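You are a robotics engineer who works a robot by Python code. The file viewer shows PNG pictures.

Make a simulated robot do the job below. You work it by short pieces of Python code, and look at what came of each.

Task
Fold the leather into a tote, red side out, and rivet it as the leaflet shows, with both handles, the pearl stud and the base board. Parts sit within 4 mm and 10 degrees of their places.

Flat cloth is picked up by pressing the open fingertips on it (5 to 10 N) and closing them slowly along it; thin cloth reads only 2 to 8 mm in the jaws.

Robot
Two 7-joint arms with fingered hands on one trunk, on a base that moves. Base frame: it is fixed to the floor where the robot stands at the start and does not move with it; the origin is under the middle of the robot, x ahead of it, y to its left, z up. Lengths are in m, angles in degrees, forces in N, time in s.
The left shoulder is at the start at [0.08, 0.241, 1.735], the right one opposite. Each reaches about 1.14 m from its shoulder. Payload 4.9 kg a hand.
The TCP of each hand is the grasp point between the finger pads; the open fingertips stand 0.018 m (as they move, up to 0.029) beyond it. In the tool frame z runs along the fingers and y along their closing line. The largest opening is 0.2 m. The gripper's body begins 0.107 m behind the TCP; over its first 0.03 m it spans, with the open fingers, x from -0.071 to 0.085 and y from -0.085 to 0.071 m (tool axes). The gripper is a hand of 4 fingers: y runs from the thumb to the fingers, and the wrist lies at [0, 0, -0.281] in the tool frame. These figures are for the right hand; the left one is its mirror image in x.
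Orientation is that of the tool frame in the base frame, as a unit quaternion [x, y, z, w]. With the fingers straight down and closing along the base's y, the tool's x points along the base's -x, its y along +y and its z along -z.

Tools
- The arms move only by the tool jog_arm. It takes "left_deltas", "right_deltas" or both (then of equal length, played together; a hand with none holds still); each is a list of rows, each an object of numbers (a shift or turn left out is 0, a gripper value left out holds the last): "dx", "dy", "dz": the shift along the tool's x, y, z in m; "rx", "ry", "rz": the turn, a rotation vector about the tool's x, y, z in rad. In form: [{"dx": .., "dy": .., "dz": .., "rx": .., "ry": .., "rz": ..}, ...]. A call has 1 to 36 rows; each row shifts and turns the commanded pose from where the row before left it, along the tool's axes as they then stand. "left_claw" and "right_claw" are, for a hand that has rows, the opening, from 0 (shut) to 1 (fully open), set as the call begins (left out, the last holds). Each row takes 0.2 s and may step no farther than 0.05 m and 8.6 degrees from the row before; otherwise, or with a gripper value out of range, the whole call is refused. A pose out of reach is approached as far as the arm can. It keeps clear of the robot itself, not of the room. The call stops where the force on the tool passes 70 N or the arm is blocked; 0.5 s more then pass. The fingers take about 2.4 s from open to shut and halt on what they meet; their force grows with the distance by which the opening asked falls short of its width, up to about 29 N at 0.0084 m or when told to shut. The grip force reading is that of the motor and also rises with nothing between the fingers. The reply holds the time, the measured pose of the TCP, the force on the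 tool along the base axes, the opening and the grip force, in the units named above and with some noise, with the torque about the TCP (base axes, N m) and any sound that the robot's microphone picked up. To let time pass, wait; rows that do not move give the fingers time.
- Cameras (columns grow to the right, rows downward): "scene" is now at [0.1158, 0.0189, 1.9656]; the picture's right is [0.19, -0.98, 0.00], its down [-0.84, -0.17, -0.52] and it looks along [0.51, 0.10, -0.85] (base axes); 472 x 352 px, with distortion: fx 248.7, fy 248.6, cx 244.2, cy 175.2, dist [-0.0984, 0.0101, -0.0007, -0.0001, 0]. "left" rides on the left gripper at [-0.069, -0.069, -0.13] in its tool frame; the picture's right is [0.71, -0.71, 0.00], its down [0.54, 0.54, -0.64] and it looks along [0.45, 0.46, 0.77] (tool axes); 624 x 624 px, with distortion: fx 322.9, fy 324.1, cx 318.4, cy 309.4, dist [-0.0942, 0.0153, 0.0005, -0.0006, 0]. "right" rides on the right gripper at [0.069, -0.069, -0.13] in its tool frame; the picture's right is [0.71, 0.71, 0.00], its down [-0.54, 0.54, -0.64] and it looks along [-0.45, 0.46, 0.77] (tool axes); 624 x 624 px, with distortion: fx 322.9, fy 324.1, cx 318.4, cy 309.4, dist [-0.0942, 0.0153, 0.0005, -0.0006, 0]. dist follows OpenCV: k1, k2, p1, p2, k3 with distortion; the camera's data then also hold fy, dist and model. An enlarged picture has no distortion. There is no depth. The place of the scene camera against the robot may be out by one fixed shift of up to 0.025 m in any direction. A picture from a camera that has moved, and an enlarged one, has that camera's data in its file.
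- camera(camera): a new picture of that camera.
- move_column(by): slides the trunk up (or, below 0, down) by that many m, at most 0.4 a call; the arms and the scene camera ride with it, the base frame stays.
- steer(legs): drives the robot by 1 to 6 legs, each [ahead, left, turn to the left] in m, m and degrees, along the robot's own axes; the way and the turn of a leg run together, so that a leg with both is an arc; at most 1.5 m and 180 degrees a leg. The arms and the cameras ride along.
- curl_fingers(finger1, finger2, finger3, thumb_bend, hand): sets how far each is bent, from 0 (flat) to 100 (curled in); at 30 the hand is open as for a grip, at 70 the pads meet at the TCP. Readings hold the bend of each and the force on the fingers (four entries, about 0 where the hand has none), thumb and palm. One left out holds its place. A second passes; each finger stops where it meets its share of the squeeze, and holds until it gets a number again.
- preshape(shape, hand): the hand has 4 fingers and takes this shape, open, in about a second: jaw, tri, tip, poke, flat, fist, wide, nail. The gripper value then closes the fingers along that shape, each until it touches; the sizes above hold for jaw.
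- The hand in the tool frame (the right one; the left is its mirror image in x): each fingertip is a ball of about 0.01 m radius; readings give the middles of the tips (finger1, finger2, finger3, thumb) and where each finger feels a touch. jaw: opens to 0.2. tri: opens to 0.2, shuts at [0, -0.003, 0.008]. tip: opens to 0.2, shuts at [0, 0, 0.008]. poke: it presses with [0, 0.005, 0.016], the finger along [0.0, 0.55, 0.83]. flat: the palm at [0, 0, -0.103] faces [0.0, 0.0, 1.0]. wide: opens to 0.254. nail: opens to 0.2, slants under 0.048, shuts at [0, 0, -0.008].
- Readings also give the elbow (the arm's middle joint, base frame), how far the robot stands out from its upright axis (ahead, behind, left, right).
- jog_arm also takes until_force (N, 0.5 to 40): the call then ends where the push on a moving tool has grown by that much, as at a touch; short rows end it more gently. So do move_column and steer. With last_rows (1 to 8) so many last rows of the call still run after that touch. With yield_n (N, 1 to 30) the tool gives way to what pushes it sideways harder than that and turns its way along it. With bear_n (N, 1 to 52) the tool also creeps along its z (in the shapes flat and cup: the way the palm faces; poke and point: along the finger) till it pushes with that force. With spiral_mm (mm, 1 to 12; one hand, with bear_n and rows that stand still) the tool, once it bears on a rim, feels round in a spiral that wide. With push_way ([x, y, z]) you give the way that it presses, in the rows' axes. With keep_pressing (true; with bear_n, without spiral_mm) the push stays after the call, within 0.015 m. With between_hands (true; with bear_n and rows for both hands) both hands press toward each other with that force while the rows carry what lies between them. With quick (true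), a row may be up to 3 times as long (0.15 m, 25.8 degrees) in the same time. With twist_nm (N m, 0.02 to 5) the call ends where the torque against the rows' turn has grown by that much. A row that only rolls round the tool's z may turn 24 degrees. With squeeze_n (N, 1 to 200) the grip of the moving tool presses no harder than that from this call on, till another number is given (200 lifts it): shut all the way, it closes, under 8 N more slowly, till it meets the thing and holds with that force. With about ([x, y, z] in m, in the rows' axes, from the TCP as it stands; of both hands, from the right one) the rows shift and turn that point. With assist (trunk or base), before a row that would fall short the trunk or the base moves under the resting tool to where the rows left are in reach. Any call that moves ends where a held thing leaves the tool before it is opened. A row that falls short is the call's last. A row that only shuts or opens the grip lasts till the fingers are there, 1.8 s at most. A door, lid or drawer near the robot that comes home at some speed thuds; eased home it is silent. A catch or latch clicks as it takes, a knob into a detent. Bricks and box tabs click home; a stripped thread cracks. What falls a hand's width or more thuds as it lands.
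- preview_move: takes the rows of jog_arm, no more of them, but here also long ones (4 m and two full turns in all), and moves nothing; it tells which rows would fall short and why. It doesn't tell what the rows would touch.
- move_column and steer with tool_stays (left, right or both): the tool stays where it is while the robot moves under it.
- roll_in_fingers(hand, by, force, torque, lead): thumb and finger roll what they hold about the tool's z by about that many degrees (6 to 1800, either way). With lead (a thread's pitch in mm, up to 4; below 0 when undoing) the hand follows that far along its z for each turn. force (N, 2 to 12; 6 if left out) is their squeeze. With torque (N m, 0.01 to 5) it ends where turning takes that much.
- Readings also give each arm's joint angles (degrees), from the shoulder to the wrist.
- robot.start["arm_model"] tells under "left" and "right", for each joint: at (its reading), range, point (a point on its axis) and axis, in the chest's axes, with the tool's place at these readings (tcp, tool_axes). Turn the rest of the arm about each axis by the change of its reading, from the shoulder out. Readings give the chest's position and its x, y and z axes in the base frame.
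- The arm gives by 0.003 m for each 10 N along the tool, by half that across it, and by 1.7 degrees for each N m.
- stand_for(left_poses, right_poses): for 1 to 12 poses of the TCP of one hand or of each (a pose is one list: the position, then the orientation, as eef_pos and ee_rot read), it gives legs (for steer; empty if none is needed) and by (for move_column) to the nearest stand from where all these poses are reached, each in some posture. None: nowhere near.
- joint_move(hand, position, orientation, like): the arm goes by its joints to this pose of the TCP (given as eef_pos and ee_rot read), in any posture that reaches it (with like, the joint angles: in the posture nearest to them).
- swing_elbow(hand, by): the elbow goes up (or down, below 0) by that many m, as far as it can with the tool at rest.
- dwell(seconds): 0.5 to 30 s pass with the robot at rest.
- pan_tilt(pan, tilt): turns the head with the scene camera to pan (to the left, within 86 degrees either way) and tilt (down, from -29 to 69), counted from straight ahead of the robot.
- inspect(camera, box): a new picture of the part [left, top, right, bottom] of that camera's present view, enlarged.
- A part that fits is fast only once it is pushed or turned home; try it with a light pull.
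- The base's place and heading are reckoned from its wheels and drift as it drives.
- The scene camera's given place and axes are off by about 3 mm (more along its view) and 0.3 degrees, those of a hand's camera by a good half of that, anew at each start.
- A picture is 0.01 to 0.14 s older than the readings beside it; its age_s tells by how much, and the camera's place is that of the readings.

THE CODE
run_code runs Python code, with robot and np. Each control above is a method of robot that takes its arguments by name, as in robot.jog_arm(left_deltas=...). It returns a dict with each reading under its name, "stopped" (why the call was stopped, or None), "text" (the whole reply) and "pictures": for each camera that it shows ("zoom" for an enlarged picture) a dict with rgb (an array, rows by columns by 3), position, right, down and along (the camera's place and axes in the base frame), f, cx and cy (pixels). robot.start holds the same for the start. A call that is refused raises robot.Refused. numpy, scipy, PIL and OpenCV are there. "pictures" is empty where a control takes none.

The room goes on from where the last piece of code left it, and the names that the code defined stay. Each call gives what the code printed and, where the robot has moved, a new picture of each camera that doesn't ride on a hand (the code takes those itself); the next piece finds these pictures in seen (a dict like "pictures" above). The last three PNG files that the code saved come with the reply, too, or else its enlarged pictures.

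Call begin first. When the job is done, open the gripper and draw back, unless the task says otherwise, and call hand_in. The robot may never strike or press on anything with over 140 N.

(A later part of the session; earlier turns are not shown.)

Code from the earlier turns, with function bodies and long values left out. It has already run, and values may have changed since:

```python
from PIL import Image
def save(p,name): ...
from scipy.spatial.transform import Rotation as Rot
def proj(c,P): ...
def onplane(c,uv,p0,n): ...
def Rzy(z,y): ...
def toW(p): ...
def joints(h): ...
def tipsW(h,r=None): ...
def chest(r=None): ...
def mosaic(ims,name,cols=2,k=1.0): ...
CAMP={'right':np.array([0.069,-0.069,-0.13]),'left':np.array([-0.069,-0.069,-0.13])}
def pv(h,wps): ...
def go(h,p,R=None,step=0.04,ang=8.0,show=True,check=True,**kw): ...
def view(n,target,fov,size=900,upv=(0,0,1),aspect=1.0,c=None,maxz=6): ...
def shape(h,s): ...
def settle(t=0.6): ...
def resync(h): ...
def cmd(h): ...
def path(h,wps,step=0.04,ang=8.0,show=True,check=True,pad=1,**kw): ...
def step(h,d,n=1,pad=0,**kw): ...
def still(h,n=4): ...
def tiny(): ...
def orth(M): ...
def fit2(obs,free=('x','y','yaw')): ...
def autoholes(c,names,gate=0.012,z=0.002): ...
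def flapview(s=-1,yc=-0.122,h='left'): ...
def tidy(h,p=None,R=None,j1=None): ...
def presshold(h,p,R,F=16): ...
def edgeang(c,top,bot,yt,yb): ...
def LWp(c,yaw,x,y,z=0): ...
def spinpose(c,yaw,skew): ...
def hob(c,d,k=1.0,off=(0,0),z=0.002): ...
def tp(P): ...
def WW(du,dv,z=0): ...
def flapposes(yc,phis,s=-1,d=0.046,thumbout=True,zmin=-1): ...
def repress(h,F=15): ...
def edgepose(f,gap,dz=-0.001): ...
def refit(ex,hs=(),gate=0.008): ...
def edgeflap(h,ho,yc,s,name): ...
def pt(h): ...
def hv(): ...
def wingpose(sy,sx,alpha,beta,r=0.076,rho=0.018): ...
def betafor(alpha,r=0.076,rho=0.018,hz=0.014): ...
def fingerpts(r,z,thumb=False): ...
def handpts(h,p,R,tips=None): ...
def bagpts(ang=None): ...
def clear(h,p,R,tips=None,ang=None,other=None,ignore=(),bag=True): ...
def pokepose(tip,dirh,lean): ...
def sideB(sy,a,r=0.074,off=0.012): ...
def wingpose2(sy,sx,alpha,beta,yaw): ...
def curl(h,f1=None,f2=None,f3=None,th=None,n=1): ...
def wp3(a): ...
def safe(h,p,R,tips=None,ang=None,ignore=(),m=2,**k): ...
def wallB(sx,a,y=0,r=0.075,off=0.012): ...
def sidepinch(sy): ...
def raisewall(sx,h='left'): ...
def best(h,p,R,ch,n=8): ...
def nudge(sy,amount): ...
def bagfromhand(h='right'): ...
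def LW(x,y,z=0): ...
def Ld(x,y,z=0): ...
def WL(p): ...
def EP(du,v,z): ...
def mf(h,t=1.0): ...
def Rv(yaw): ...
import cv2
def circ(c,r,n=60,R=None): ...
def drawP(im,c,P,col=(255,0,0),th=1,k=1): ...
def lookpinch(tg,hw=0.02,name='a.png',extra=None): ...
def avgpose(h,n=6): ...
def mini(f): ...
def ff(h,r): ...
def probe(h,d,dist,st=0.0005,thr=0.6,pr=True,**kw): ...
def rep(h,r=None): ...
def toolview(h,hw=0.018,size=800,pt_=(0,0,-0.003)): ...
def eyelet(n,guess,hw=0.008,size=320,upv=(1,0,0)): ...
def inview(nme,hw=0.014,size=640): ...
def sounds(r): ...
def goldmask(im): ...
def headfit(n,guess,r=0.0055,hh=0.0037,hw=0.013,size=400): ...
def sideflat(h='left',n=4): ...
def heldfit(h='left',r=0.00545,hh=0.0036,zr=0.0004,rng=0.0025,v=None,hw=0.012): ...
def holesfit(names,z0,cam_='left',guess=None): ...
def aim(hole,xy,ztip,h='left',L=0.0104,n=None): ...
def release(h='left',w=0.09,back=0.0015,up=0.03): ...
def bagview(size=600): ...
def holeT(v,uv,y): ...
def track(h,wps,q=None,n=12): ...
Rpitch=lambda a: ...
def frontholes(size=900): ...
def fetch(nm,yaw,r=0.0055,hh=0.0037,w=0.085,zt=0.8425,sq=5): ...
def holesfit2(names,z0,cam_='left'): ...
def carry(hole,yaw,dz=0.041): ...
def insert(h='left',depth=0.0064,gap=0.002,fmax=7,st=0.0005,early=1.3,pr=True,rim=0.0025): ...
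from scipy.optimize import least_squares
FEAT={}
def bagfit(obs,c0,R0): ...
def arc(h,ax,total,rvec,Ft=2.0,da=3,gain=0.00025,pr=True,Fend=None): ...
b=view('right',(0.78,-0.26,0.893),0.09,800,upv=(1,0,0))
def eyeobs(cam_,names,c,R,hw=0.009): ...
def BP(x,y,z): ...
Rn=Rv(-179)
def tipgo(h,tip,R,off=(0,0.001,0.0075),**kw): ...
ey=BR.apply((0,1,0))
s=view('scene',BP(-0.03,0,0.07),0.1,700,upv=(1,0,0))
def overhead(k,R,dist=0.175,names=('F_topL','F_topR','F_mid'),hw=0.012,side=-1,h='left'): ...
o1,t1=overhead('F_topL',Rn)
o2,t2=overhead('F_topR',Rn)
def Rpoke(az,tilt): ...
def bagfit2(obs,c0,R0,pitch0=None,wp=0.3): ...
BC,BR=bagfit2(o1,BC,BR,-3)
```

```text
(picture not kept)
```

```python
resync('left'); resync('right'); rep('left'); rep('right')
print(mini(clear)[:2500])
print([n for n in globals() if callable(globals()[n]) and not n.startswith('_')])
tiny()
```

```text
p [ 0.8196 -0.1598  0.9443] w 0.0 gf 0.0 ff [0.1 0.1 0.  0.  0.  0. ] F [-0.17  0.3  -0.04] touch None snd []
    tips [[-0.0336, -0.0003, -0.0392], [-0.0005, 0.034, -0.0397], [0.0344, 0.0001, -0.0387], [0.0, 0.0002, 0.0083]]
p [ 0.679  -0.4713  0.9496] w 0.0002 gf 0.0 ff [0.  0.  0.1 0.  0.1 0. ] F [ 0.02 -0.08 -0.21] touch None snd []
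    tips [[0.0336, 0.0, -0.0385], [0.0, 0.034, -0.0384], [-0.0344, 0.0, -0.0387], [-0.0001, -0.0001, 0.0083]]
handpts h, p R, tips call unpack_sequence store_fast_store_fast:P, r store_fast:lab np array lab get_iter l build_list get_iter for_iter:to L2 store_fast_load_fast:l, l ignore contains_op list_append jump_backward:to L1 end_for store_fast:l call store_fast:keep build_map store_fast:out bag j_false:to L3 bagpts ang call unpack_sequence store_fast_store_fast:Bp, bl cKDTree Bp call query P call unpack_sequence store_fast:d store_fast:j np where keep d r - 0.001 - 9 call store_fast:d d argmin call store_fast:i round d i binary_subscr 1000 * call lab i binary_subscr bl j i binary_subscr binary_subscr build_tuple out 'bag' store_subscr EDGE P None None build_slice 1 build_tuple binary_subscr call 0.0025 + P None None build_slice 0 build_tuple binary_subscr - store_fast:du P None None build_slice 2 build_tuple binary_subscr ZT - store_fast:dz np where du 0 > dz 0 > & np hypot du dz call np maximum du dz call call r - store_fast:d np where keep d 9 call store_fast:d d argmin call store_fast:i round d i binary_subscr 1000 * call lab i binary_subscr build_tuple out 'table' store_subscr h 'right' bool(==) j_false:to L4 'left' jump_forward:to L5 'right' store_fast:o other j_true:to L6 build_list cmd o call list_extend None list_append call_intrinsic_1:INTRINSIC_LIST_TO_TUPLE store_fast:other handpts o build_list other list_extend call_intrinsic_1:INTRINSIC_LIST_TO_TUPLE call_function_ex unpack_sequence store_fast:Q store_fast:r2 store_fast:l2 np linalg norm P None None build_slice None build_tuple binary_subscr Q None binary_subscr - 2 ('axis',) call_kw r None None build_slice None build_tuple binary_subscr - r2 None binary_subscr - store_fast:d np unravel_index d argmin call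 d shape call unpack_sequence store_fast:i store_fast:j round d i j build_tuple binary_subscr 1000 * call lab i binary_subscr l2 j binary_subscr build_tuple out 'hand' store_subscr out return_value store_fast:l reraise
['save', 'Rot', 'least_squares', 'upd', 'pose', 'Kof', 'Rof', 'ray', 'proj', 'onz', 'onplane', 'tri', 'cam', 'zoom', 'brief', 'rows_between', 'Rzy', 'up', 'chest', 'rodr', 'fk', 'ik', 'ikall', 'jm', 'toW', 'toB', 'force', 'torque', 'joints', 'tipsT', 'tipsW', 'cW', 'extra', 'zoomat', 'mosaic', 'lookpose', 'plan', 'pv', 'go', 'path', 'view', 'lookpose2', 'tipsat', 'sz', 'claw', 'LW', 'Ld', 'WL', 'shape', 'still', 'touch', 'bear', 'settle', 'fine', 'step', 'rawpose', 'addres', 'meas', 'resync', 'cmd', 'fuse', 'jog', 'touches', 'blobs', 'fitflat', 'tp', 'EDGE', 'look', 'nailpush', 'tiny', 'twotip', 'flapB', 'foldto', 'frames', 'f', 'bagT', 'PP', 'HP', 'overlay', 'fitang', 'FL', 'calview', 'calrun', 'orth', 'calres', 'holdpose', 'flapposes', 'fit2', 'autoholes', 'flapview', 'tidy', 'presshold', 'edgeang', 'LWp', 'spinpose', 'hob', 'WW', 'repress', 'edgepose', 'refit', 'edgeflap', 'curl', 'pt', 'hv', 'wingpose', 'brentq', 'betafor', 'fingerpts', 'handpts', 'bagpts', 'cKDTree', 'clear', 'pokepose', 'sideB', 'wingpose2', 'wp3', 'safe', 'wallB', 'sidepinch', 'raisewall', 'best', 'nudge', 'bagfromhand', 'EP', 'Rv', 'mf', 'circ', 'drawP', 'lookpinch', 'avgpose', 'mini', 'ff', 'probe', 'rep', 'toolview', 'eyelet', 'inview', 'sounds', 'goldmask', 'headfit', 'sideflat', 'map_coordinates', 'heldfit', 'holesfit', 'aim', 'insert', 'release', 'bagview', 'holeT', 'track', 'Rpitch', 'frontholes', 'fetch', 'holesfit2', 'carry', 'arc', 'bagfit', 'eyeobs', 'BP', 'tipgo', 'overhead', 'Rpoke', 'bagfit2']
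at 2524 s; pictures: scene, tiny.png
```

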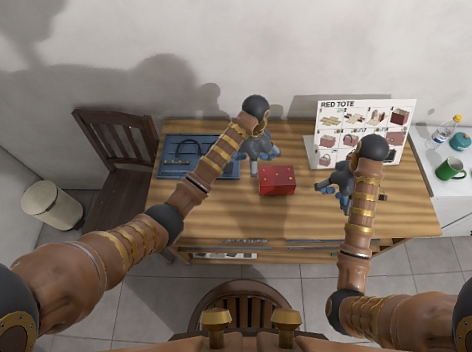

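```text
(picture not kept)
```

```python
from scipy.spatial.transform import Slerp
P,r_,lab=handpts('left',np.zeros(3),Rot.identity(),None)
lab=np.array(lab); print({l:(int((lab==l).sum()),np.round(P[lab==l].min(0),3).tolist(),np.round(P[lab==l].max(0),3).tolist(),float(np.round(r_[lab==l].max(),3))) for l in dict.fromkeys(lab.tolist())})
def boxd(P,lo,hi):
    q=np.maximum(np.array(lo)-P,P-np.array(hi)); return np.linalg.norm(np.maximum(q,0),axis=1)+np.minimum(q.max(1),0)
EXTRA={}   # name -> (points in bag frame, radius)
def gaps(h,p,R,tips=None,other=None):
    P,r,lab=handpts(h,np.array(p,float),R,tips); out={}
    def put(k,d): i=d.argmin(); out[k]=(int(round(d[i]*1000)),lab[i])
    o='left' if h=='right' else 'right'
    Q,r2,l2=handpts(o,*(other or (*cmd(o),None)))
    put('hand',(np.linalg.norm(P[:,None]-Q[None],axis=2)-r[:,None]-r2[None]).min(1))
    Pb=BR.inv().apply(P-BC); put('bag',boxd(Pb,(-0.0367,-0.071,0),(0.0367,0.071,0.0965))-r)
    for k,(X,rr) in EXTRA.items(): put(k,np.linalg.norm(Pb[:,None]-X[None],axis=2).min(1)-r-rr)
    put('table',boxd(P,(0.556,-0.96,0.0),(1.2,0.29,0.82))-r)
    put('tray',boxd(P,(0.806,-0.112,0.0),(1.045,0.255,0.836))-r)
    put('leaflet',boxd(P,(0.86,-0.88,0.0),(1.1,-0.42,1.15))-r)
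    return out
print(gaps('left',(0.8327,-0.2103,0.8779),Rn))
print(gaps('left',(0.7517,-0.3755,0.9428),Rn,other=(np.array([0.6798,-0.4702,0.9497]),Rv(90),np.array([[0.1456,0,-0.0126],[0,0.0984,0.0078],[-0.14,0,-0.008],[0,-0.0973,0.0082]]))))
_path0=globals().get('_path0',path)
def path(h,wps,step=0.04,ang=8.0,show=True,check=True,pad=1,mh=12,**kw):
    p,R=cmd(h); worst={}
    for p2,R2 in wps:
        p2=np.array(p2,float); R2=R if R2 is None else R2; sl=Slerp([0,1],Rot.concatenate([R,R2]))
        n=int(max(np.linalg.norm(p2-p)/0.015,(R.inv()*R2).magnitude()/0.1))+1
        for t in np.linspace(0,1,n+1)[1:]:
            for k,v in gaps(h,p+(p2-p)*t,sl(t)).items():
                if k not in worst or v[0]<worst[k][0]: worst[k]=v
        p,R=p2,R2
    if worst['hand'][0]<mh or worst['leaflet'][0]<5 or worst['table'][0]<0: raise RuntimeError(('too close',worst))
    w={k:v for k,v in worst.items() if v[0]<5}
    if w: print('  near:',w)
    return _path0(h,wps,step,ang,show,check,pad,**kw)
tiny()
```

```text
{'f1': (15, [-0.092, 0.0, -0.106], [-0.053, 0.0, -0.035], 0.011), 'f1tip': (4, [-0.05, 0.0, -0.039], [-0.034, 0.0, -0.036], 0.011), 'body': (5, [-0.042, -0.042, -0.145], [0.042, 0.042, -0.133], 0.045), 'f2': (15, [0.0, 0.053, -0.106], [0.0, 0.092, -0.035], 0.011), 'f2tip': (4, [0.0, 0.034, -0.04], [0.0, 0.05, -0.037], 0.011), 'f3': (15, [0.053, 0.0, -0.106], [0.092, 0.0, -0.034], 0.011), 'f3tip': (4, [0.034, 0.0, -0.039], [0.05, 0.0, -0.036], 0.011), 'th': (15, [0.0, -0.053, -0.106], [0.0, -0.014, -0.008], 0.011), 'thtip': (4, [0.0, -0.011, -0.004], [0.0, 0.0, 0.008], 0.011), 'wrist': (4, [0.0, 0.0, -0.28], [0.0, 0.0, -0.19], 0.048), 'cam': (2, [-0.072, -0.072, -0.157], [-0.051, -0.051, -0.142], 0.02)}
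{'hand': (159, 'body'), 'bag': (-8, 'thtip'), 'table': (38, 'thtip'), 'tray': (74, 'f1'), 'leaflet': (109, 'f3')}
{'hand': (-19, 'f2'), 'bag': (45, 'thtip'), 'table': (103, 'thtip'), 'tray': (235, 'f1'), 'leaflet': (50, 'body')}
at 2524 s; pictures: tiny.png
```

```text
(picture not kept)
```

```python
ea=BR.apply((0,0,1)); yawbag=np.degrees(np.arctan2(ea[1],ea[0])); ey=BR.apply((0,1,0))
Rn=Rot.from_rotvec(np.radians(10)*ey)*Rv(180+yawbag); print(Rn.as_matrix().round(2))
def fgap(h,p,R,labs):
    P,r,lab=handpts(h,np.array(p,float),R,None); Pb=BR.inv().apply(P-BC); d=boxd(Pb,(-0.0367,-0.071,0),(-0.031,0.071,0.0965))-r; lab=np.array(lab)
    return {l:int(round(d[lab==l].min()*1000)) for l in labs}
tp_=BP(-0.014,0.048,0.0965+0.001); print(fgap('left',tp_-Rn.apply((0,0,0.008)),Rn,['f1','f2','f3','th','thtip']))
tipgo('left',BP(-0.014,0.045,0.0965+0.024)+[0,0,0.05],Rn)
tipgo('left',BP(-0.014,0.045,0.0965+0.024),Rn,step=0.01); r=rep('left'); assert ff('left',r).sum()<0.5
tipgo('left',BP(-0.014,0.048,0.0965+0.008),Rn,step=0.004); r=rep('left'); assert ff('left',r).sum()<0.5
r=probe('left',-ea,0.007,st=0.001,thr=0.35,pr=False); print('hit' if r else 'free')
if r is None:
    r=probe('left',ey,0.014,st=0.0007,thr=0.3)
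print(BR.inv().apply(tipsW('left')[3]-BC))
s=view('scene',BP(-0.03,0,0.07),0.1,700,upv=(1,0,0)); save(s,'a.png')
```

```text
[[ 0.06 -0.98 -0.17]
 [-1.   -0.06 -0.01]
 [-0.    0.17 -0.98]]
{'f1': 27, 'f2': 16, 'f3': 9, 'th': 6, 'thtip': 2}
p [ 0.8554 -0.2084  0.8781] w 0.0 gf 0.0 ff [0.1 0.1 0.  0.1 0.1 0. ] F [ 0.1  -0.04 -0.2 ] touch None snd []
    tips [[-0.0336, -0.0003, -0.0392], [-0.0005, 0.034, -0.0397], [0.0344, 0.0001, -0.0387], [0.0, 0.0002, 0.0083]]
  near: {'bag': (-3, 'thtip')}
p [ 0.8389 -0.2064  0.8788] w 0.0 gf 0.2 ff [0.1 0.  0.  0.1 0.  0. ] F [ 0.05 -0.42 -0.06] touch None snd []
    tips [[-0.0336, -0.0003, -0.0392], [-0.0005, 0.034, -0.0397], [0.0344, 0.0001, -0.0387], [0.0, 0.0002, 0.0083]]
hit
[-0.013   0.0477  0.104 ]
at 2531 s; pictures: scene, a.png
```

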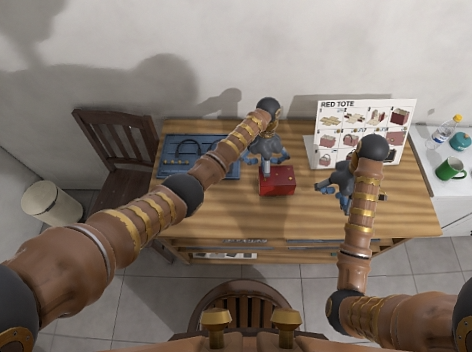

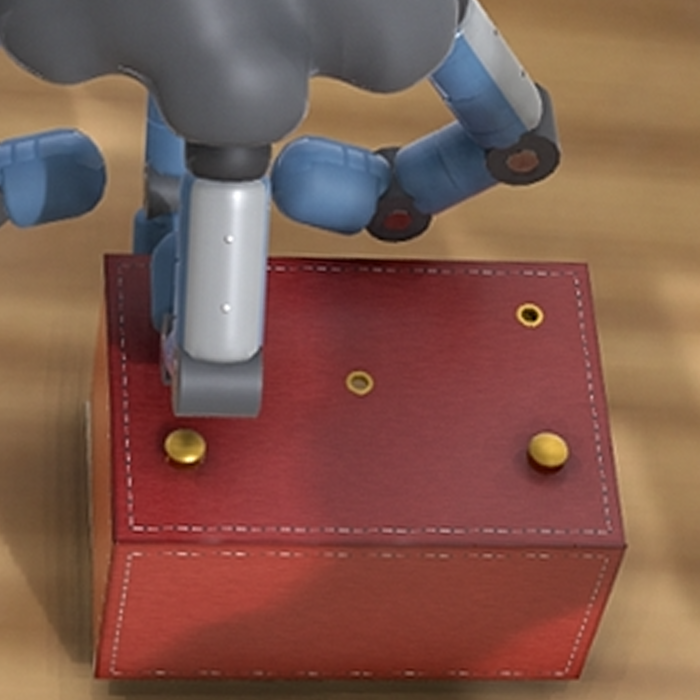

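```python
def probe(h,d,dist,st=0.0005,thr=0.25,pr=True,Fthr=1.6,**kw):
    d=np.array(d,float); d/=np.linalg.norm(d); r=still(h,3); f0=ff(h,r); F0=toW(r[h+'_mean force'])
    if not r.get(h+'_touch'): f0=f0*0
    for i in range(int(round(dist/st))):
        r=step(h,d*st,1,3,**kw); f=ff(h,r); F=toW(r[h+'_mean force'])-F0
        hit=np.abs(f-f0).max()>thr or -F@d>Fthr
        if pr and (hit or pr>1): print(i+1,np.round(cmd(h)[0],4),'F',np.round(F,2),'ff',f,r.get(h+'_touch',''))
        if hit: return r
    return None
rep('left')
r=probe('left',-ea,0.006,st=0.001); print('hit' if r else 'free')
if r is None:
    r=probe('left',ey,0.014,st=0.0007,pr=2)
print(BR.inv().apply(tipsW('left')[3]-BC))
s=view('scene',BP(-0.03,0,0.07),0.1,700,upv=(1,0,0)); save(s,'a.png')
```

```text
p [ 0.8379 -0.2067  0.8788] w 0.0 gf 0.1 ff [0. 0. 0. 0. 0. 0.] F [ 0.01 -0.18 -0.15] touch None snd []
    tips [[-0.0336, -0.0003, -0.0392], [-0.0005, 0.034, -0.0397], [0.0344, 0.0001, -0.0387], [0.0, 0.0002, 0.0083]]
free
1 [ 0.8315 -0.2069  0.879 ] F [ 0.37 -0.11  0.34] ff [0.  0.  0.  0.1 0.  0. ] 
2 [ 0.8315 -0.2063  0.879 ] F [ 0.48  0.25 -0.03] ff [0.  0.  0.  0.  0.1 0. ] 
3 [ 0.8315 -0.2056  0.8791] F [0.58 0.2  0.47] ff [0.  0.  0.1 0.1 0.  0.1] 
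4 [ 0.8314 -0.2049  0.8791] F [ 0.38 -0.17  0.28] ff [0.  0.1 0.  0.  0.1 0. ] 
5 [ 0.8313 -0.2042  0.8791] F [0.33 0.26 0.34] ff [0.  0.  0.1 0.  0.  0. ] 
6 [ 0.8313 -0.2035  0.8792] F [ 0.28 -0.29  0.42] ff [0.  0.  0.1 0.1 0.1 0. ] 
7 [ 0.8312 -0.2028  0.8792] F [ 0.25 -0.12  0.34] ff [0.  0.1 0.  0.  0.1 0. ] 
8 [ 0.8311 -0.2021  0.8793] F [ 0.87 -0.24  0.38] ff [0.  0.  0.  0.1 0.  0.1] 
9 [ 0.8312 -0.2014  0.8793] F [ 0.32 -0.19  0.66] ff [0.  0.1 0.1 0.1 0.  0.1] 
10 [ 0.8312 -0.2008  0.8794] F [ 0.44 -0.35  0.12] ff [0.  0.  0.  0.1 0.  0. ] 
11 [ 0.8311 -0.2001  0.8793] F [ 0.16 -0.05  0.29] ff [0.  0.  0.1 0.  0.  0.1] 
12 [ 0.8311 -0.1994  0.8793] F [0.33 0.06 0.71] ff [0.1 0.1 0.  0.  0.  0.1] 
13 [ 0.831  -0.1986  0.8793] F [ 0.51  0.18 -0.03] ff [0. 0. 0. 0. 0. 0.] 
14 [ 0.831  -0.1979  0.8793] F [ 0.41 -0.03  0.47] ff [0.1 0.  0.1 0.  0.1 0. ] 
15 [ 0.8309 -0.1971  0.8793] F [ 0.58 -0.09  0.65] ff [0. 0. 0. 0. 0. 0.] 
16 [ 0.831  -0.1964  0.8794] F [ 0.39 -0.51  0.29] ff [0.1 0.  0.1 0.  0.1 0. ] 
17 [ 0.831  -0.1958  0.8794] F [ 0.25 -0.26  0.45] ff [0.1 0.1 0.  0.1 0.1 0.1] 
18 [ 0.831  -0.1951  0.8794] F [ 0.42 -0.48  0.09] ff [0.  0.  0.  0.  0.2 0. ] 
19 [ 0.8309 -0.1943  0.8794] F [ 0.61 -0.2   0.5 ] ff [0.  0.  0.1 0.  0.2 0.1] 
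20 [ 0.8309 -0.1935  0.8794] F [ 0.38 -0.4   0.1 ] ff [0.1 0.  0.1 0.  0.2 0. ] 
[-0.0133  0.0612  0.0978]
at 2557 s; pictures: scene, a.png
```

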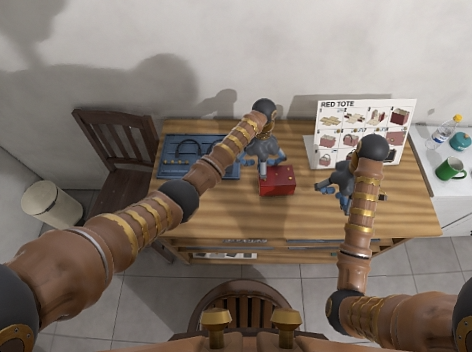

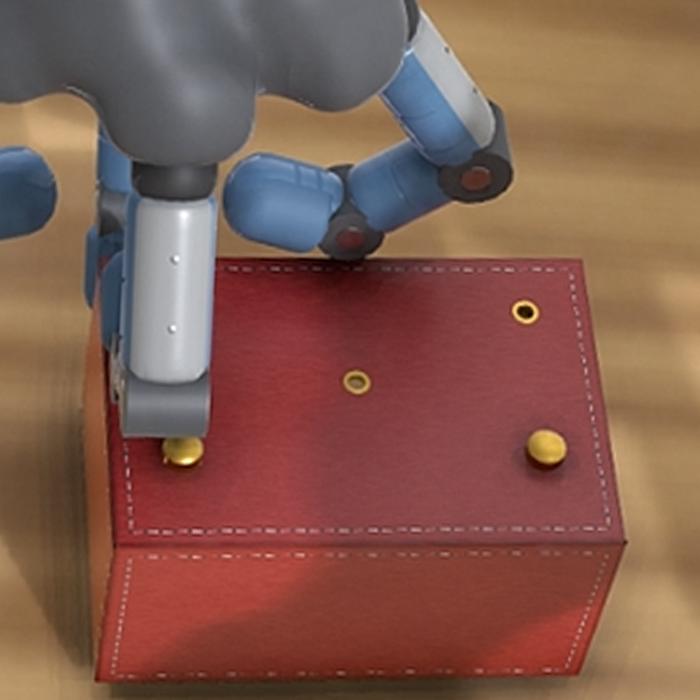

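```python
step('left',-ey*0.006,2,0); step('left',ea*0.022,3,0); step('left',(0,0,0.055),4,0)
Rl=Rv(180)
o1,t1=overhead('F_topL',Rl); print([x[1] for x in o1])
if len(o1)>=3: BC,BR=bagfit2(o1,BC,BR,-3)
Image.fromarray(t1).save('a.png')
```

```text
['F_topL', 'F_topR', 'F_mid']
bag c [ 0.7342 -0.2608  0.8647] y [-0.082  0.997  0.   ] z [ 0.995  0.082 -0.055] res mm [ 0.   0.   0.1 -0.  -0.1 -0.   0.  -0. ]
at 2562 s; pictures: scene, a.png
```

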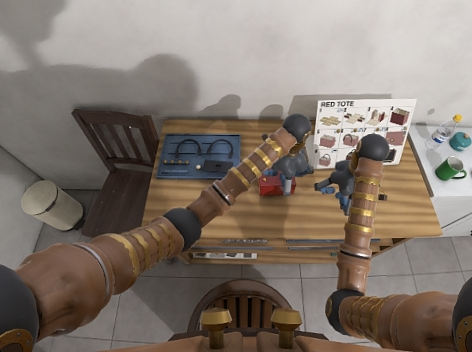

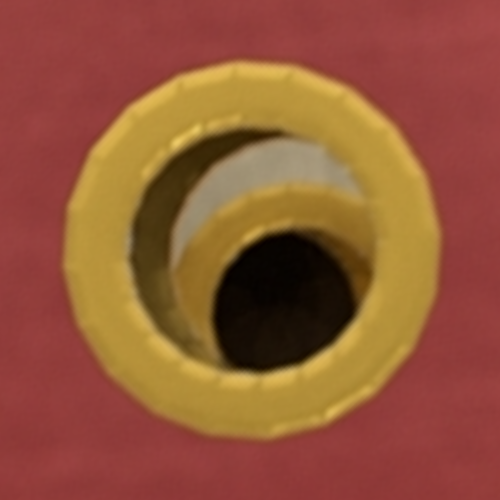

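```python
def nudge_side(sg,yend=0.0625,x=-0.014):
    global Rn
    ea=BR.apply((0,0,1)); yawbag=np.degrees(np.arctan2(ea[1],ea[0])); ey=BR.apply((0,1,0))
    Rn=Rot.from_rotvec(np.radians(10)*ey)*Rv(180+yawbag)
    p=cmd('left')[0]
    tipgo('left',BP(x,sg*0.045,0.0965+0.024)+[0,0,0.058],Rn)
    tipgo('left',BP(x,sg*0.045,0.0965+0.024),Rn,step=0.01); r=still('left',3); assert ff('left',r).max()<0.3
    tipgo('left',BP(x,sg*0.050,0.0965+0.001),Rn,step=0.004); r=still('left',3); assert ff('left',r).max()<0.3
    y0=sg*BR.inv().apply(cmd('left')[0]+cmd('left')[1].apply((0,0,0.008))-BC)[1]
    r=probe('left',sg*ey,yend-y0,st=0.001,thr=0.45,pr=2)
    print(BR.inv().apply(tipsW('left')[3]-BC))
    step('left',-sg*ey*0.006,2,0); step('left',ea*0.022,3,0); step('left',(0,0,0.055),4,0)
nudge_side(-1,0.0635)
go('left',(0.86,-0.18,0.95),Rv(-90),show=False); 
o2,t2=overhead('F_topR',Rv(0)); print([x[1] for x in o2])
if len(o2)>=3: BC,BR=bagfit2(o2,BC,BR,-3)
o1,t1=overhead('F_topL',Rv(0))
mosaic([t1,t2],'a.png',2,1)
```

```text
near: {'bag': (-10, 'thtip')}
1 [ 0.839  -0.303   0.8808] F [-0.19  0.31  0.23] ff [0.1 0.  0.  0.  0.1 0. ] 
2 [ 0.8392 -0.3039  0.8809] F [-0.11  0.49  0.24] ff [0.  0.  0.1 0.  0.1 0. ] 
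3 [ 0.8392 -0.305   0.8809] F [-0.2   0.41 -0.37] ff [0.  0.  0.1 0.1 0.  0. ] 
4 [ 0.8393 -0.3058  0.8808] F [-0.01  0.34 -0.01] ff [0.  0.  0.1 0.  0.  0. ] 
5 [ 0.8393 -0.3069  0.8808] F [-0.13  0.33  0.48] ff [0.  0.1 0.1 0.  0.1 0. ] 
6 [ 0.8393 -0.3079  0.8808] F [-0.24  0.4   0.12] ff [0.  0.1 0.1 0.  0.1 0. ] 
7 [ 0.8394 -0.3089  0.8809] F [ 0.04 -0.13  0.35] ff [0. 0. 0. 0. 0. 0.] 
8 [ 0.8394 -0.31    0.8809] F [0.07 0.44 0.2 ] ff [0. 0. 0. 0. 0. 0.] 
9 [ 0.8394 -0.3109  0.8809] F [-0.2  -0.03 -0.08] ff [0.  0.  0.  0.  0.3 0. ] 
10 [ 0.8395 -0.3119  0.8809] F [-0.04  0.11  0.  ] ff [0.  0.  0.  0.  0.2 0.1] 
11 [ 0.8396 -0.313   0.8809] F [-0.47  0.06  0.12] ff [0.  0.  0.  0.  0.1 0. ] 
12 [ 0.8397 -0.314   0.881 ] F [-0.34  0.27 -0.16] ff [0.1 0.  0.  0.1 0.  0.1] 
13 [ 0.8397 -0.315   0.881 ] F [-0.05  0.32  0.08] ff [0.1 0.  0.1 0.  0.2 0.1] 
14 [ 0.8398 -0.316   0.8811] F [ 0.21  0.47 -0.4 ] ff [0. 0. 0. 0. 0. 0.] 
[-0.0137 -0.0637  0.0986]
['F_topL', 'F_topR', 'F_mid']
bag c [ 0.7336 -0.2604  0.8644] y [-0.051  0.999 -0.   ] z [ 0.997  0.051 -0.055] res mm [-0.  -0.  -0.   0.   0.1 -0.  -0.  -0. ]
at 2593 s; pictures: scene, a.png
```

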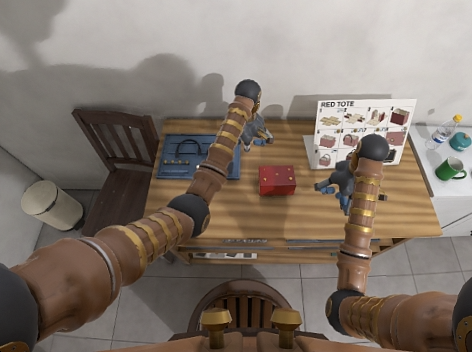

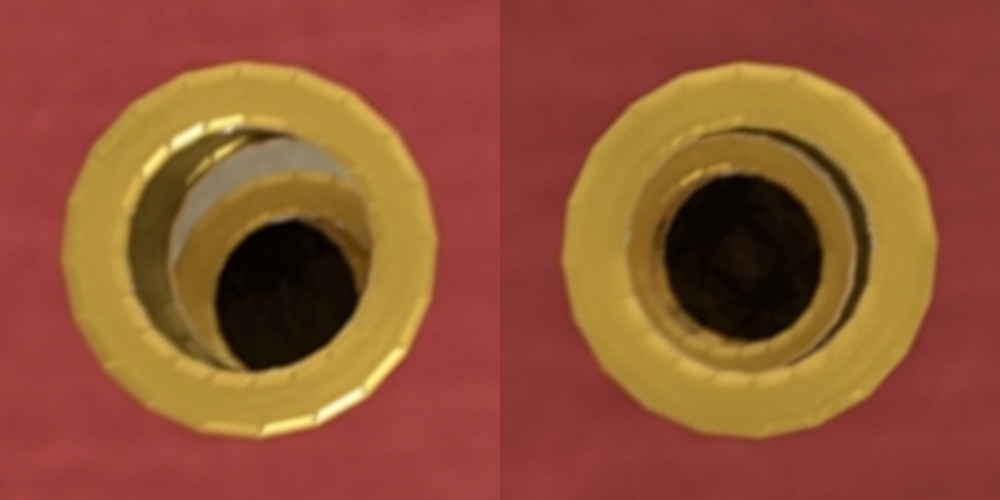

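```python
go('left',(0.87,-0.18,0.95),Rv(-90),show=False)
nudge_side(+1,0.064)
go('left',(0.87,-0.17,0.95),Rv(-90),show=False)
o2,t2=overhead('F_topR',Rv(0)); print([x[1] for x in o2])
if len(o2)>=3: BC,BR=bagfit2(o2,BC,BR,-3)
o1,t1=overhead('F_topL',Rv(0))
mosaic([t1,t2],'a.png',2,1)
```

```text
near: {'bag': (-10, 'thtip')}
1 [ 0.8317 -0.2044  0.8803] F [-0.01 -0.35 -0.21] ff [0.  0.1 0.  0.  0.  0. ] 
2 [ 0.8319 -0.2034  0.8801] F [ 0.13 -0.2  -0.26] ff [0.  0.1 0.  0.1 0.  0. ] 
3 [ 0.8318 -0.2024  0.88  ] F [ 0.36 -0.24 -0.18] ff [0.  0.1 0.  0.  0.  0.1] 
4 [ 0.8317 -0.2014  0.8799] F [-0.39  0.   -0.34] ff [0.  0.  0.1 0.1 0.  0.1] 
5 [ 0.8316 -0.2005  0.8798] F [-0.24 -0.44 -0.46] ff [0. 0. 0. 0. 0. 0.] 
6 [ 0.8316 -0.1996  0.8797] F [-0.08  0.09 -0.32] ff [0.1 0.  0.  0.  0.  0. ] 
7 [ 0.8315 -0.1986  0.8796] F [-0.23 -0.13 -0.35] ff [0.  0.  0.  0.1 0.  0.1] 
8 [ 0.8314 -0.1976  0.8795] F [-0.34 -0.32  0.09] ff [0.1 0.  0.  0.  0.1 0. ] 
9 [ 0.8312 -0.1966  0.8795] F [0.56 0.07 0.02] ff [0.  0.  0.1 0.  0.  0.1] 
10 [ 0.8311 -0.1956  0.8795] F [-0.22 -0.83 -0.14] ff [0.  0.  0.  0.1 0.1 0. ] 
11 [ 0.831  -0.1947  0.8794] F [ 0.1  -0.5  -0.15] ff [0.  0.1 0.  0.  0.2 0. ] 
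12 [ 0.831  -0.1937  0.8794] F [-0.18 -0.19 -0.32] ff [0.1 0.  0.  0.  0.1 0. ] 
13 [ 0.831  -0.1927  0.8794] F [-0.44 -0.45 -0.65] ff [0.  0.  0.  0.1 0.2 0.1] 
14 [ 0.8309 -0.1918  0.8794] F [ 0.11 -0.44  0.09] ff [0.  0.1 0.  0.1 0.1 0.1] 
[-0.0123  0.0635  0.0986]
['F_topL', 'F_topR', 'F_mid']
bag c [ 0.7342 -0.2609  0.8643] y [-0.068  0.998 -0.   ] z [ 0.996  0.068 -0.055] res mm [-0.1 -0.  -0.   0.   0.1 -0.  -0.  -0. ]
at 2628 s; pictures: scene, a.png
```

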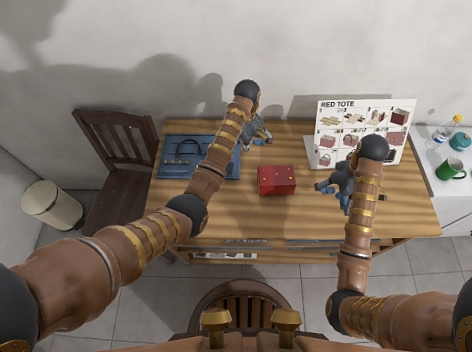

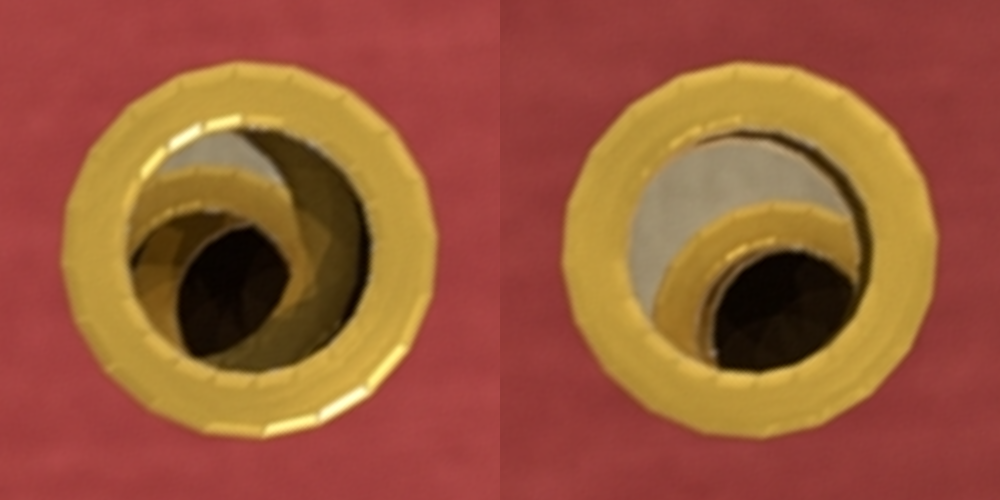

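```python
Rq=Rv(-40)
o1,t0=overhead('F_topL',Rq); print([x[1] for x in o1])
def refit_t(o):
    global BC
    d=np.mean([onplane(v,uv,BC+BR.apply(FEAT[k]),BR.apply((1,0,0)))-BC-BR.apply(FEAT[k]) for v,k,uv in o],0); BC=BC+d; print('shift',np.round(d,4))
refit_t([x for x in o1 if x[1]=='F_topL'])
def pushin(sg,yend,R):
    ey=BR.apply((0,1,0))
    tipgo('left',BP(-0.022,sg*0.090,0.087)+[0,0,0.05],R,off=(0,0,0.008))
    tipgo('left',BP(-0.022,sg*0.090,0.087),R,off=(0,0,0.008),step=0.01)
    y0=sg*BR.inv().apply(cmd('left')[0]+cmd('left')[1].apply((0,0,0.008))-BC)[1]
    r=step('left',-sg*ey*(y0-yend),8,3); print(ff('left',r),BR.inv().apply(cmd('left')[0]+cmd('left')[1].apply((0,0,0.008))-BC))
    step('left',sg*ey*0.008,2,0); step('left',(0,0,0.05),4,0)
pushin(+1,0.0822,Rq)
o1,t1=overhead('F_topL',Rq); refit_t([x for x in o1 if x[1]=='F_topL'])
mosaic([t0,t1],'a.png',2,1)
```

```text
['F_topL', 'F_topR']
shift [ 0.0008  0.001  -0.    ]
[0.  0.  0.  0.  0.1 0. ] [-0.0221  0.0822  0.0864]
shift [-0.0006  0.0002  0.    ]
at 2640 s; pictures: scene, a.png
```

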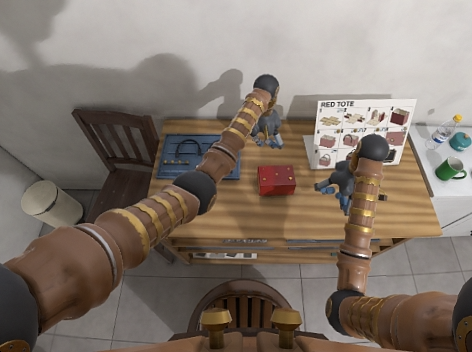

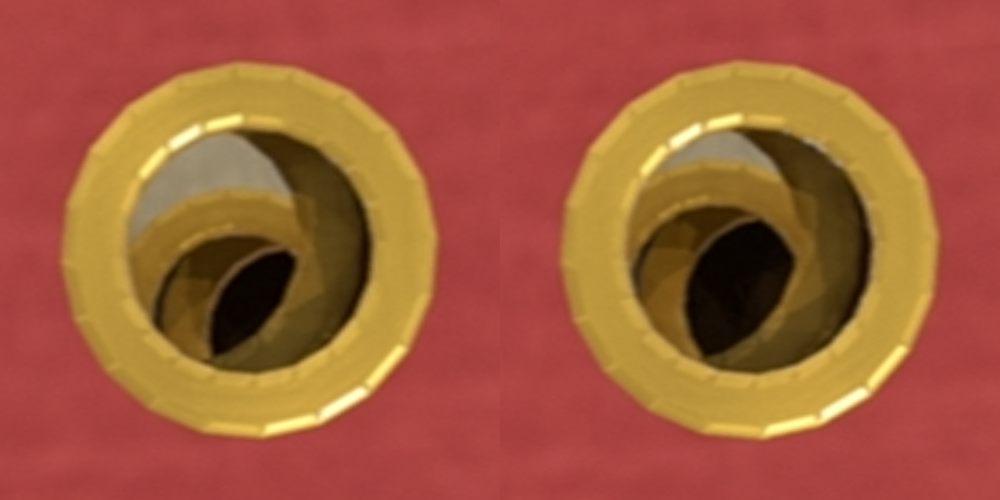

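```python
pushin(+1,0.0814,Rq)
o1,t1=overhead('F_topL',Rq); refit_t([x for x in o1 if x[1]=='F_topL'])
Image.fromarray(t1).save('a.png')
```

```text
[0.  0.  0.1 0.  0.2 0. ] [-0.0219  0.0814  0.0859]
shift [ 0.0008 -0.0005 -0.    ]
at 2649 s; pictures: scene, a.png
```

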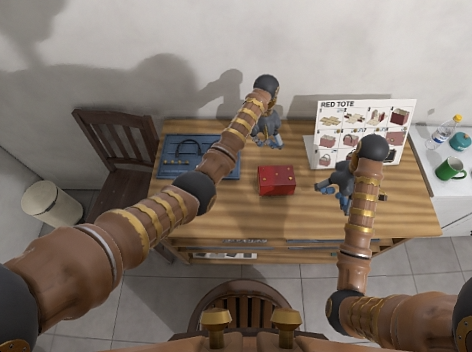

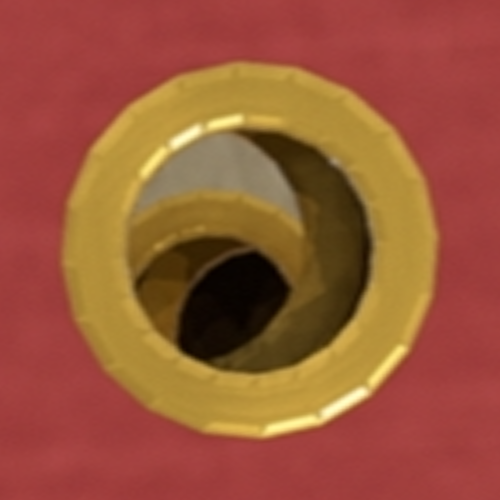

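```python
Rk=Rpoke(42,55)
go('right',(0.71,-0.42,0.97),Rk,show=False); print(joints('right'))
def pressdown(h,pt_,R,F=2.0,pre=0.004,st=0.0005,maxd=0.012):
    tipgo(h,np.array(pt_)+[0,0,0.0105+0.025],R,off=(0,0,0.008),step=0.02)
    tipgo(h,np.array(pt_)+[0,0,0.0105+pre],R,off=(0,0,0.008),step=0.005)
    for i in range(int(maxd/st)):
        r=step(h,(0,0,-st),1,3); f=ff(h,r)
        if f.max()>F: break
    print('press',i,np.round(cmd(h)[0],4),f,r.get(h+'_touch'),np.round(toW(r[h+'_mean force']),1),sounds(r)); return r
pressdown('right',BP(-0.0367,-0.04,0.052),Rk,2.0)
print(gaps('right',*cmd('right')))
print(gaps('left',BP(-0.022,0.082,0.087)+[0,0,0.008],Rq))
b=view('right',BP(-0.0367,0,0.06),0.1,800,upv=(0,0,1)); save(b,'a.png')
```

```text
Traceback (most recent call last):
  File "code198", line 2, in <module>
    go('right',(0.71,-0.42,0.97),Rk,show=False); print(joints('right'))
    ~~^^^^^^^^^^^^^^^^^^^^^^^^^^^^^^^^^^^^^^^^^
  File "code11", line 23, in go
    return path(h,[(p,R)],step,ang,show,check,**kw)
  File "code190", line 34, in path
    return _path0(h,wps,step,ang,show,check,pad,**kw)
  File "code26", line 61, in path
    if not t.startswith('every row is in reach'): raise RuntimeError(t)
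                                                  ^^^^^^^^^^^^^^^^^^^^^
RuntimeError: right hand would fall short: row 18 (row 18: joint 2, 7 at its end (1 is at the shoulder); short by 0.001 m and 4.0 degrees; another posture of the arm reaches the last pose; with assist the robot looks for a place from which the rows are in reach)
right fingertips at the last pose, as now bent (base frame): [[0.835, -0.151, 0.993], [0.796, -0.155, 0.965], [0.774, -0.123, 0.993], [0.821, -0.102, 0.966]]
at 2649 s; pictures: scene
```

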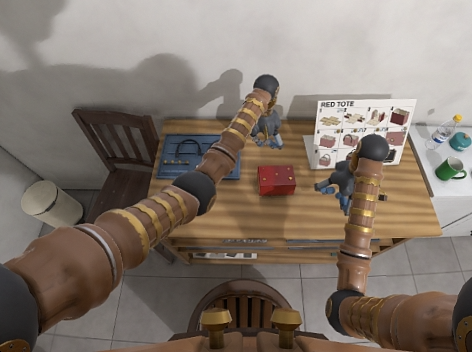

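```python
def pressdown(h,pt_,R,F=2.0,pre=0.004,st=0.0005,maxd=0.012):
    tipgo(h,np.array(pt_)+[0,0,0.0105+0.025],R,off=(0,0,0.008),step=0.02)
    tipgo(h,np.array(pt_)+[0,0,0.0105+pre],R,off=(0,0,0.008),step=0.005)
    for i in range(int(maxd/st)):
        r=step(h,(0,0,-st),1,3); f=ff(h,r)
        if f.max()>F: break
    print('press',i,np.round(cmd(h)[0],4),f,r.get(h+'_touch'),np.round(toW(r[h+'_mean force']),1),sounds(r)); return r
path('right',[((0.69,-0.46,0.945),Rv(0)),((0.69,-0.45,0.945),Rv(-90)),((0.70,-0.44,0.95),Rpoke(42,20)),((0.72,-0.40,0.96),Rk)],show=False); print(joints('right'))
pressdown('right',BP(-0.0367,-0.04,0.052),Rk,2.0); print(joints('right'))
print(gaps('right',*cmd('right')))
print(gaps('left',BP(-0.022,0.082,0.087)+[0,0,0.008],Rq))
b=view('right',BP(-0.0367,0,0.06),0.1,800,upv=(0,0,1)); save(b,'a.png')
```

```text
[  2.5 -17.   22.6 113.7  56.8 -74.1 111.8]
  near: {'bag': (2, 'f2')}
  near: {'bag': (-4, 'f2tip')}
press 12 [ 0.7878 -0.3015  0.9099] [0.  2.4 0.  0.1 0.5 0. ] [None, [-0.0058, 0.0324, -0.0295], None, [0.0002, 0.0077, 0.0116]] [ 0.  -0.4  2.4] []
[ -1.6 -12.1  11.9 104.   49.5 -60.3 116.7]
{'hand': (77, 'th'), 'bag': (-5, 'f2tip'), 'table': (38, 'f2'), 'tray': (187, 'thtip'), 'leaflet': (39, 'f1')}
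{'hand': (27, 'f1'), 'bag': (0, 'thtip'), 'table': (50, 'thtip'), 'tray': (64, 'thtip'), 'leaflet': (177, 'f2')}
at 2672 s; pictures: scene, a.png
```

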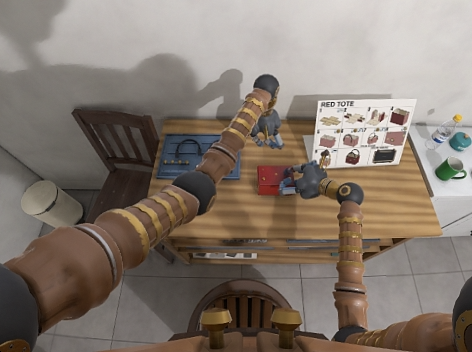

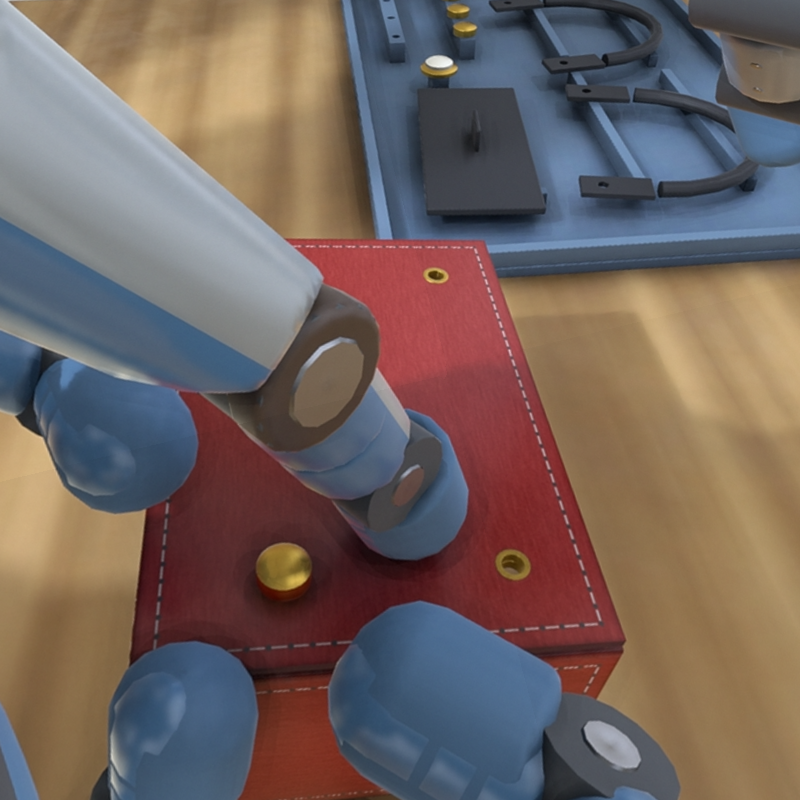

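```python
step('right',(0,0,0.03),6,1)
Rk=Rpoke(70,52); print(gaps('right',BP(-0.0367,-0.047,0.056)+[0,0,0.0105]-Rk.apply((0,0,0.008)),Rk))
print(fgap('right',BP(-0.0367,-0.047,0.056)+[0,0,0.0105]-Rk.apply((0,0,0.008)),Rk,['f1','f2','f2tip','f3','th']))
go('right',cmd('right')[0]+[0,-0.01,0.005],Rk,show=False)
o=eyeobs('left',['F_topL','F_topR','F_mid'],BC,BR,0.012)[0]; refit_t(o)
pressdown('right',BP(-0.0367,-0.047,0.056),Rk,2.0); print(joints('right'))
o1,t1=overhead('F_topL',Rq); refit_t([x for x in o1 if x[1]=='F_topL'])
b=view('right',BP(-0.0367,0,0.06),0.1,500,upv=(0,0,1)); mosaic([t1,b['rgb']],'a.png',2,1)
```

```text
{'hand': (71, 'th'), 'bag': (-1, 'thtip'), 'table': (47, 'f2'), 'tray': (194, 'thtip'), 'leaflet': (11, 'cam')}
{'f1': 37, 'f2': 27, 'f2tip': 19, 'f3': 24, 'th': 21}
shift [ 0.0002  0.0023 -0.    ]
  near: {'bag': (3, 'thtip')}
press 15 [ 0.7949 -0.3068  0.909 ] [0.1 0.1 0.1 0.1 3.7 0.1] [None, None, None, [-0.0003, 0.007, 0.0127]] [ 0.3 -0.   2.5] []
[  0.2   2.5  18.3  91.1  51.2 -89.7  94.1]
shift [ 0.0023  0.0004 -0.0001]
at 2693 s; pictures: scene, a.png
```

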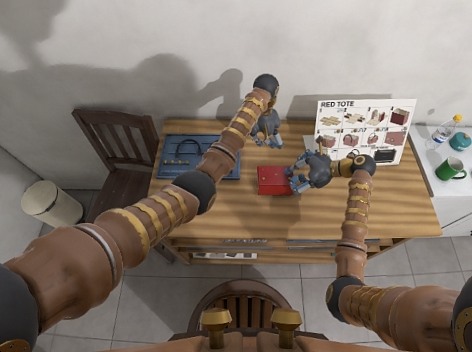

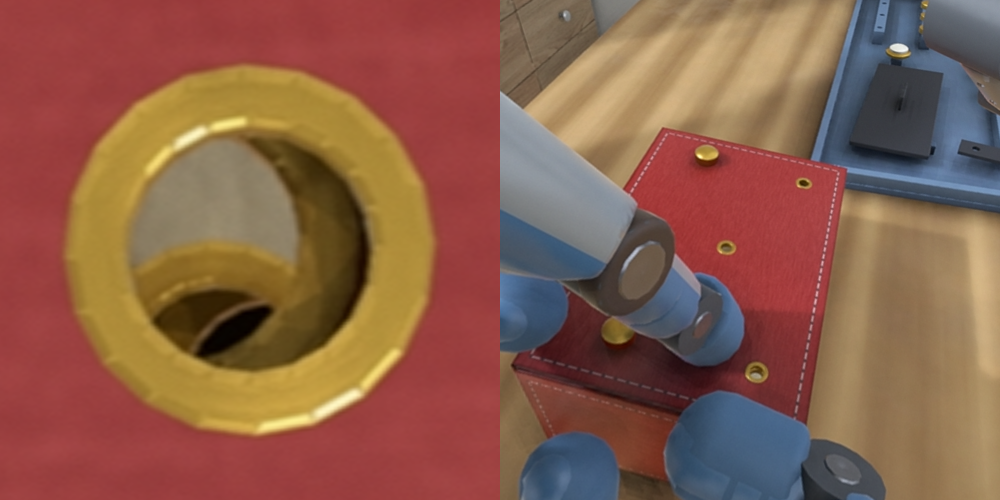

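```python
print([x[1] for x in o1])
if len(o1)>=2:
    o3=eyeobs('right',['F_topL','F_topR','F_mid'],BC,BR,0.012)[0]; print([x[1] for x in o3])
    BC,BR=bagfit2(o1+o3,BC,BR,-3.8)
    refit_t([x for x in o1 if x[1]=='F_topL'])
pushin(+1,0.0810,Rq)
o1,t1=overhead('F_topL',Rq); refit_t([x for x in o1 if x[1]=='F_topL'])
Image.fromarray(t1).save('a.png'); rep('right')
```

```text
['F_topL', 'F_topR']
['F_topL', 'F_topR', 'F_mid']
bag c [ 0.7339 -0.2549  0.8635] y [-0.031  1.     0.002] z [ 0.996  0.031 -0.084] res mm [ 0.4  0.8  0.   0.9 -0.1 -0.7 -0.3 -0.5  0.2 -0.7  0.1 -0.3]
shift [ 0.0006  0.0003 -0.0001]
[0.  0.  0.  0.  0.  0.1] [-0.0218  0.0812  0.0874]
shift [ 0.0005 -0.0008 -0.    ]
p [ 0.7949 -0.3068  0.909 ] w 0.0002 gf 0.1 ff [0.  0.  0.  0.  3.9 0.1] F [-0.37 -0.49  4.12] touch [None, None, None, [-0.0009, 0.0071, 0.0124]] snd []
    tips [[0.0336, 0.0, -0.0385], [0.0, 0.034, -0.0384], [-0.0344, 0.0, -0.0387], [0.0002, 0.0002, 0.0079]]
at 2704 s; pictures: scene, a.png
```

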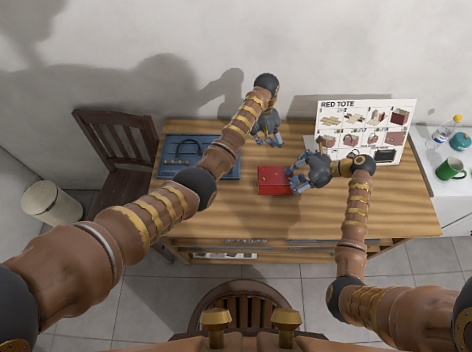

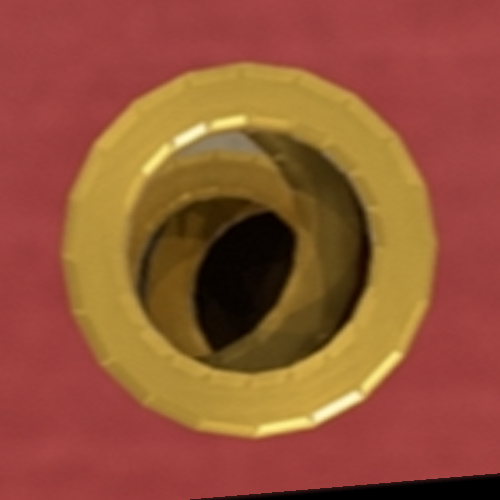

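```python
def pushin2(sg,beyond,R):
    ey=BR.apply((0,1,0))
    tipgo('left',BP(-0.022,sg*0.090,0.087)+[0,0,0.05],R,off=(0,0,0.008))
    tipgo('left',BP(-0.022,sg*0.090,0.087),R,off=(0,0,0.008),step=0.01)
    step('left',-sg*ey*0.006,3,1); s0=None; log=[]
    for i in range(22):
        r=step('left',-sg*ey*0.0004,1,2); f=ff('left',r)[4]; log.append(f)
        if s0 is None and len(log)>1 and log[-1]>=0.2 and log[-2]>=0.2: s0=i-1.5
        if s0 is not None and (i-s0)*0.0004>=beyond or f>1.2: break
    print(log,s0,BR.inv().apply(cmd('left')[0]+cmd('left')[1].apply((0,0,0.008))-BC))
    step('left',sg*ey*0.008,2,0); step('left',(0,0,0.05),4,0)
pushin2(+1,0.0015,Rq)
o1,t1=overhead('F_topL',Rq); refit_t([x for x in o1 if x[1]=='F_topL'])
Image.fromarray(t1).save('a.png')
```

```text
[np.float64(0.1), np.float64(0.0), np.float64(0.0), np.float64(0.0), np.float64(0.0), np.float64(0.0), np.float64(0.0), np.float64(0.2), np.float64(0.2), np.float64(0.5), np.float64(1.0), np.float64(1.1)] 6.5 [-0.022   0.0798  0.087 ]
numpy/_core/fromnumeric.py:3860: RuntimeWarning: Mean of empty slice.
  return _methods._mean(a, axis=axis, dtype=dtype,
numpy/_core/_methods.py:144: RuntimeWarning: invalid value encountered in scalar divide
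  ret = ret.dtype.type(ret / rcount)
shift nan
at 2721 s; pictures: scene, a.png
```

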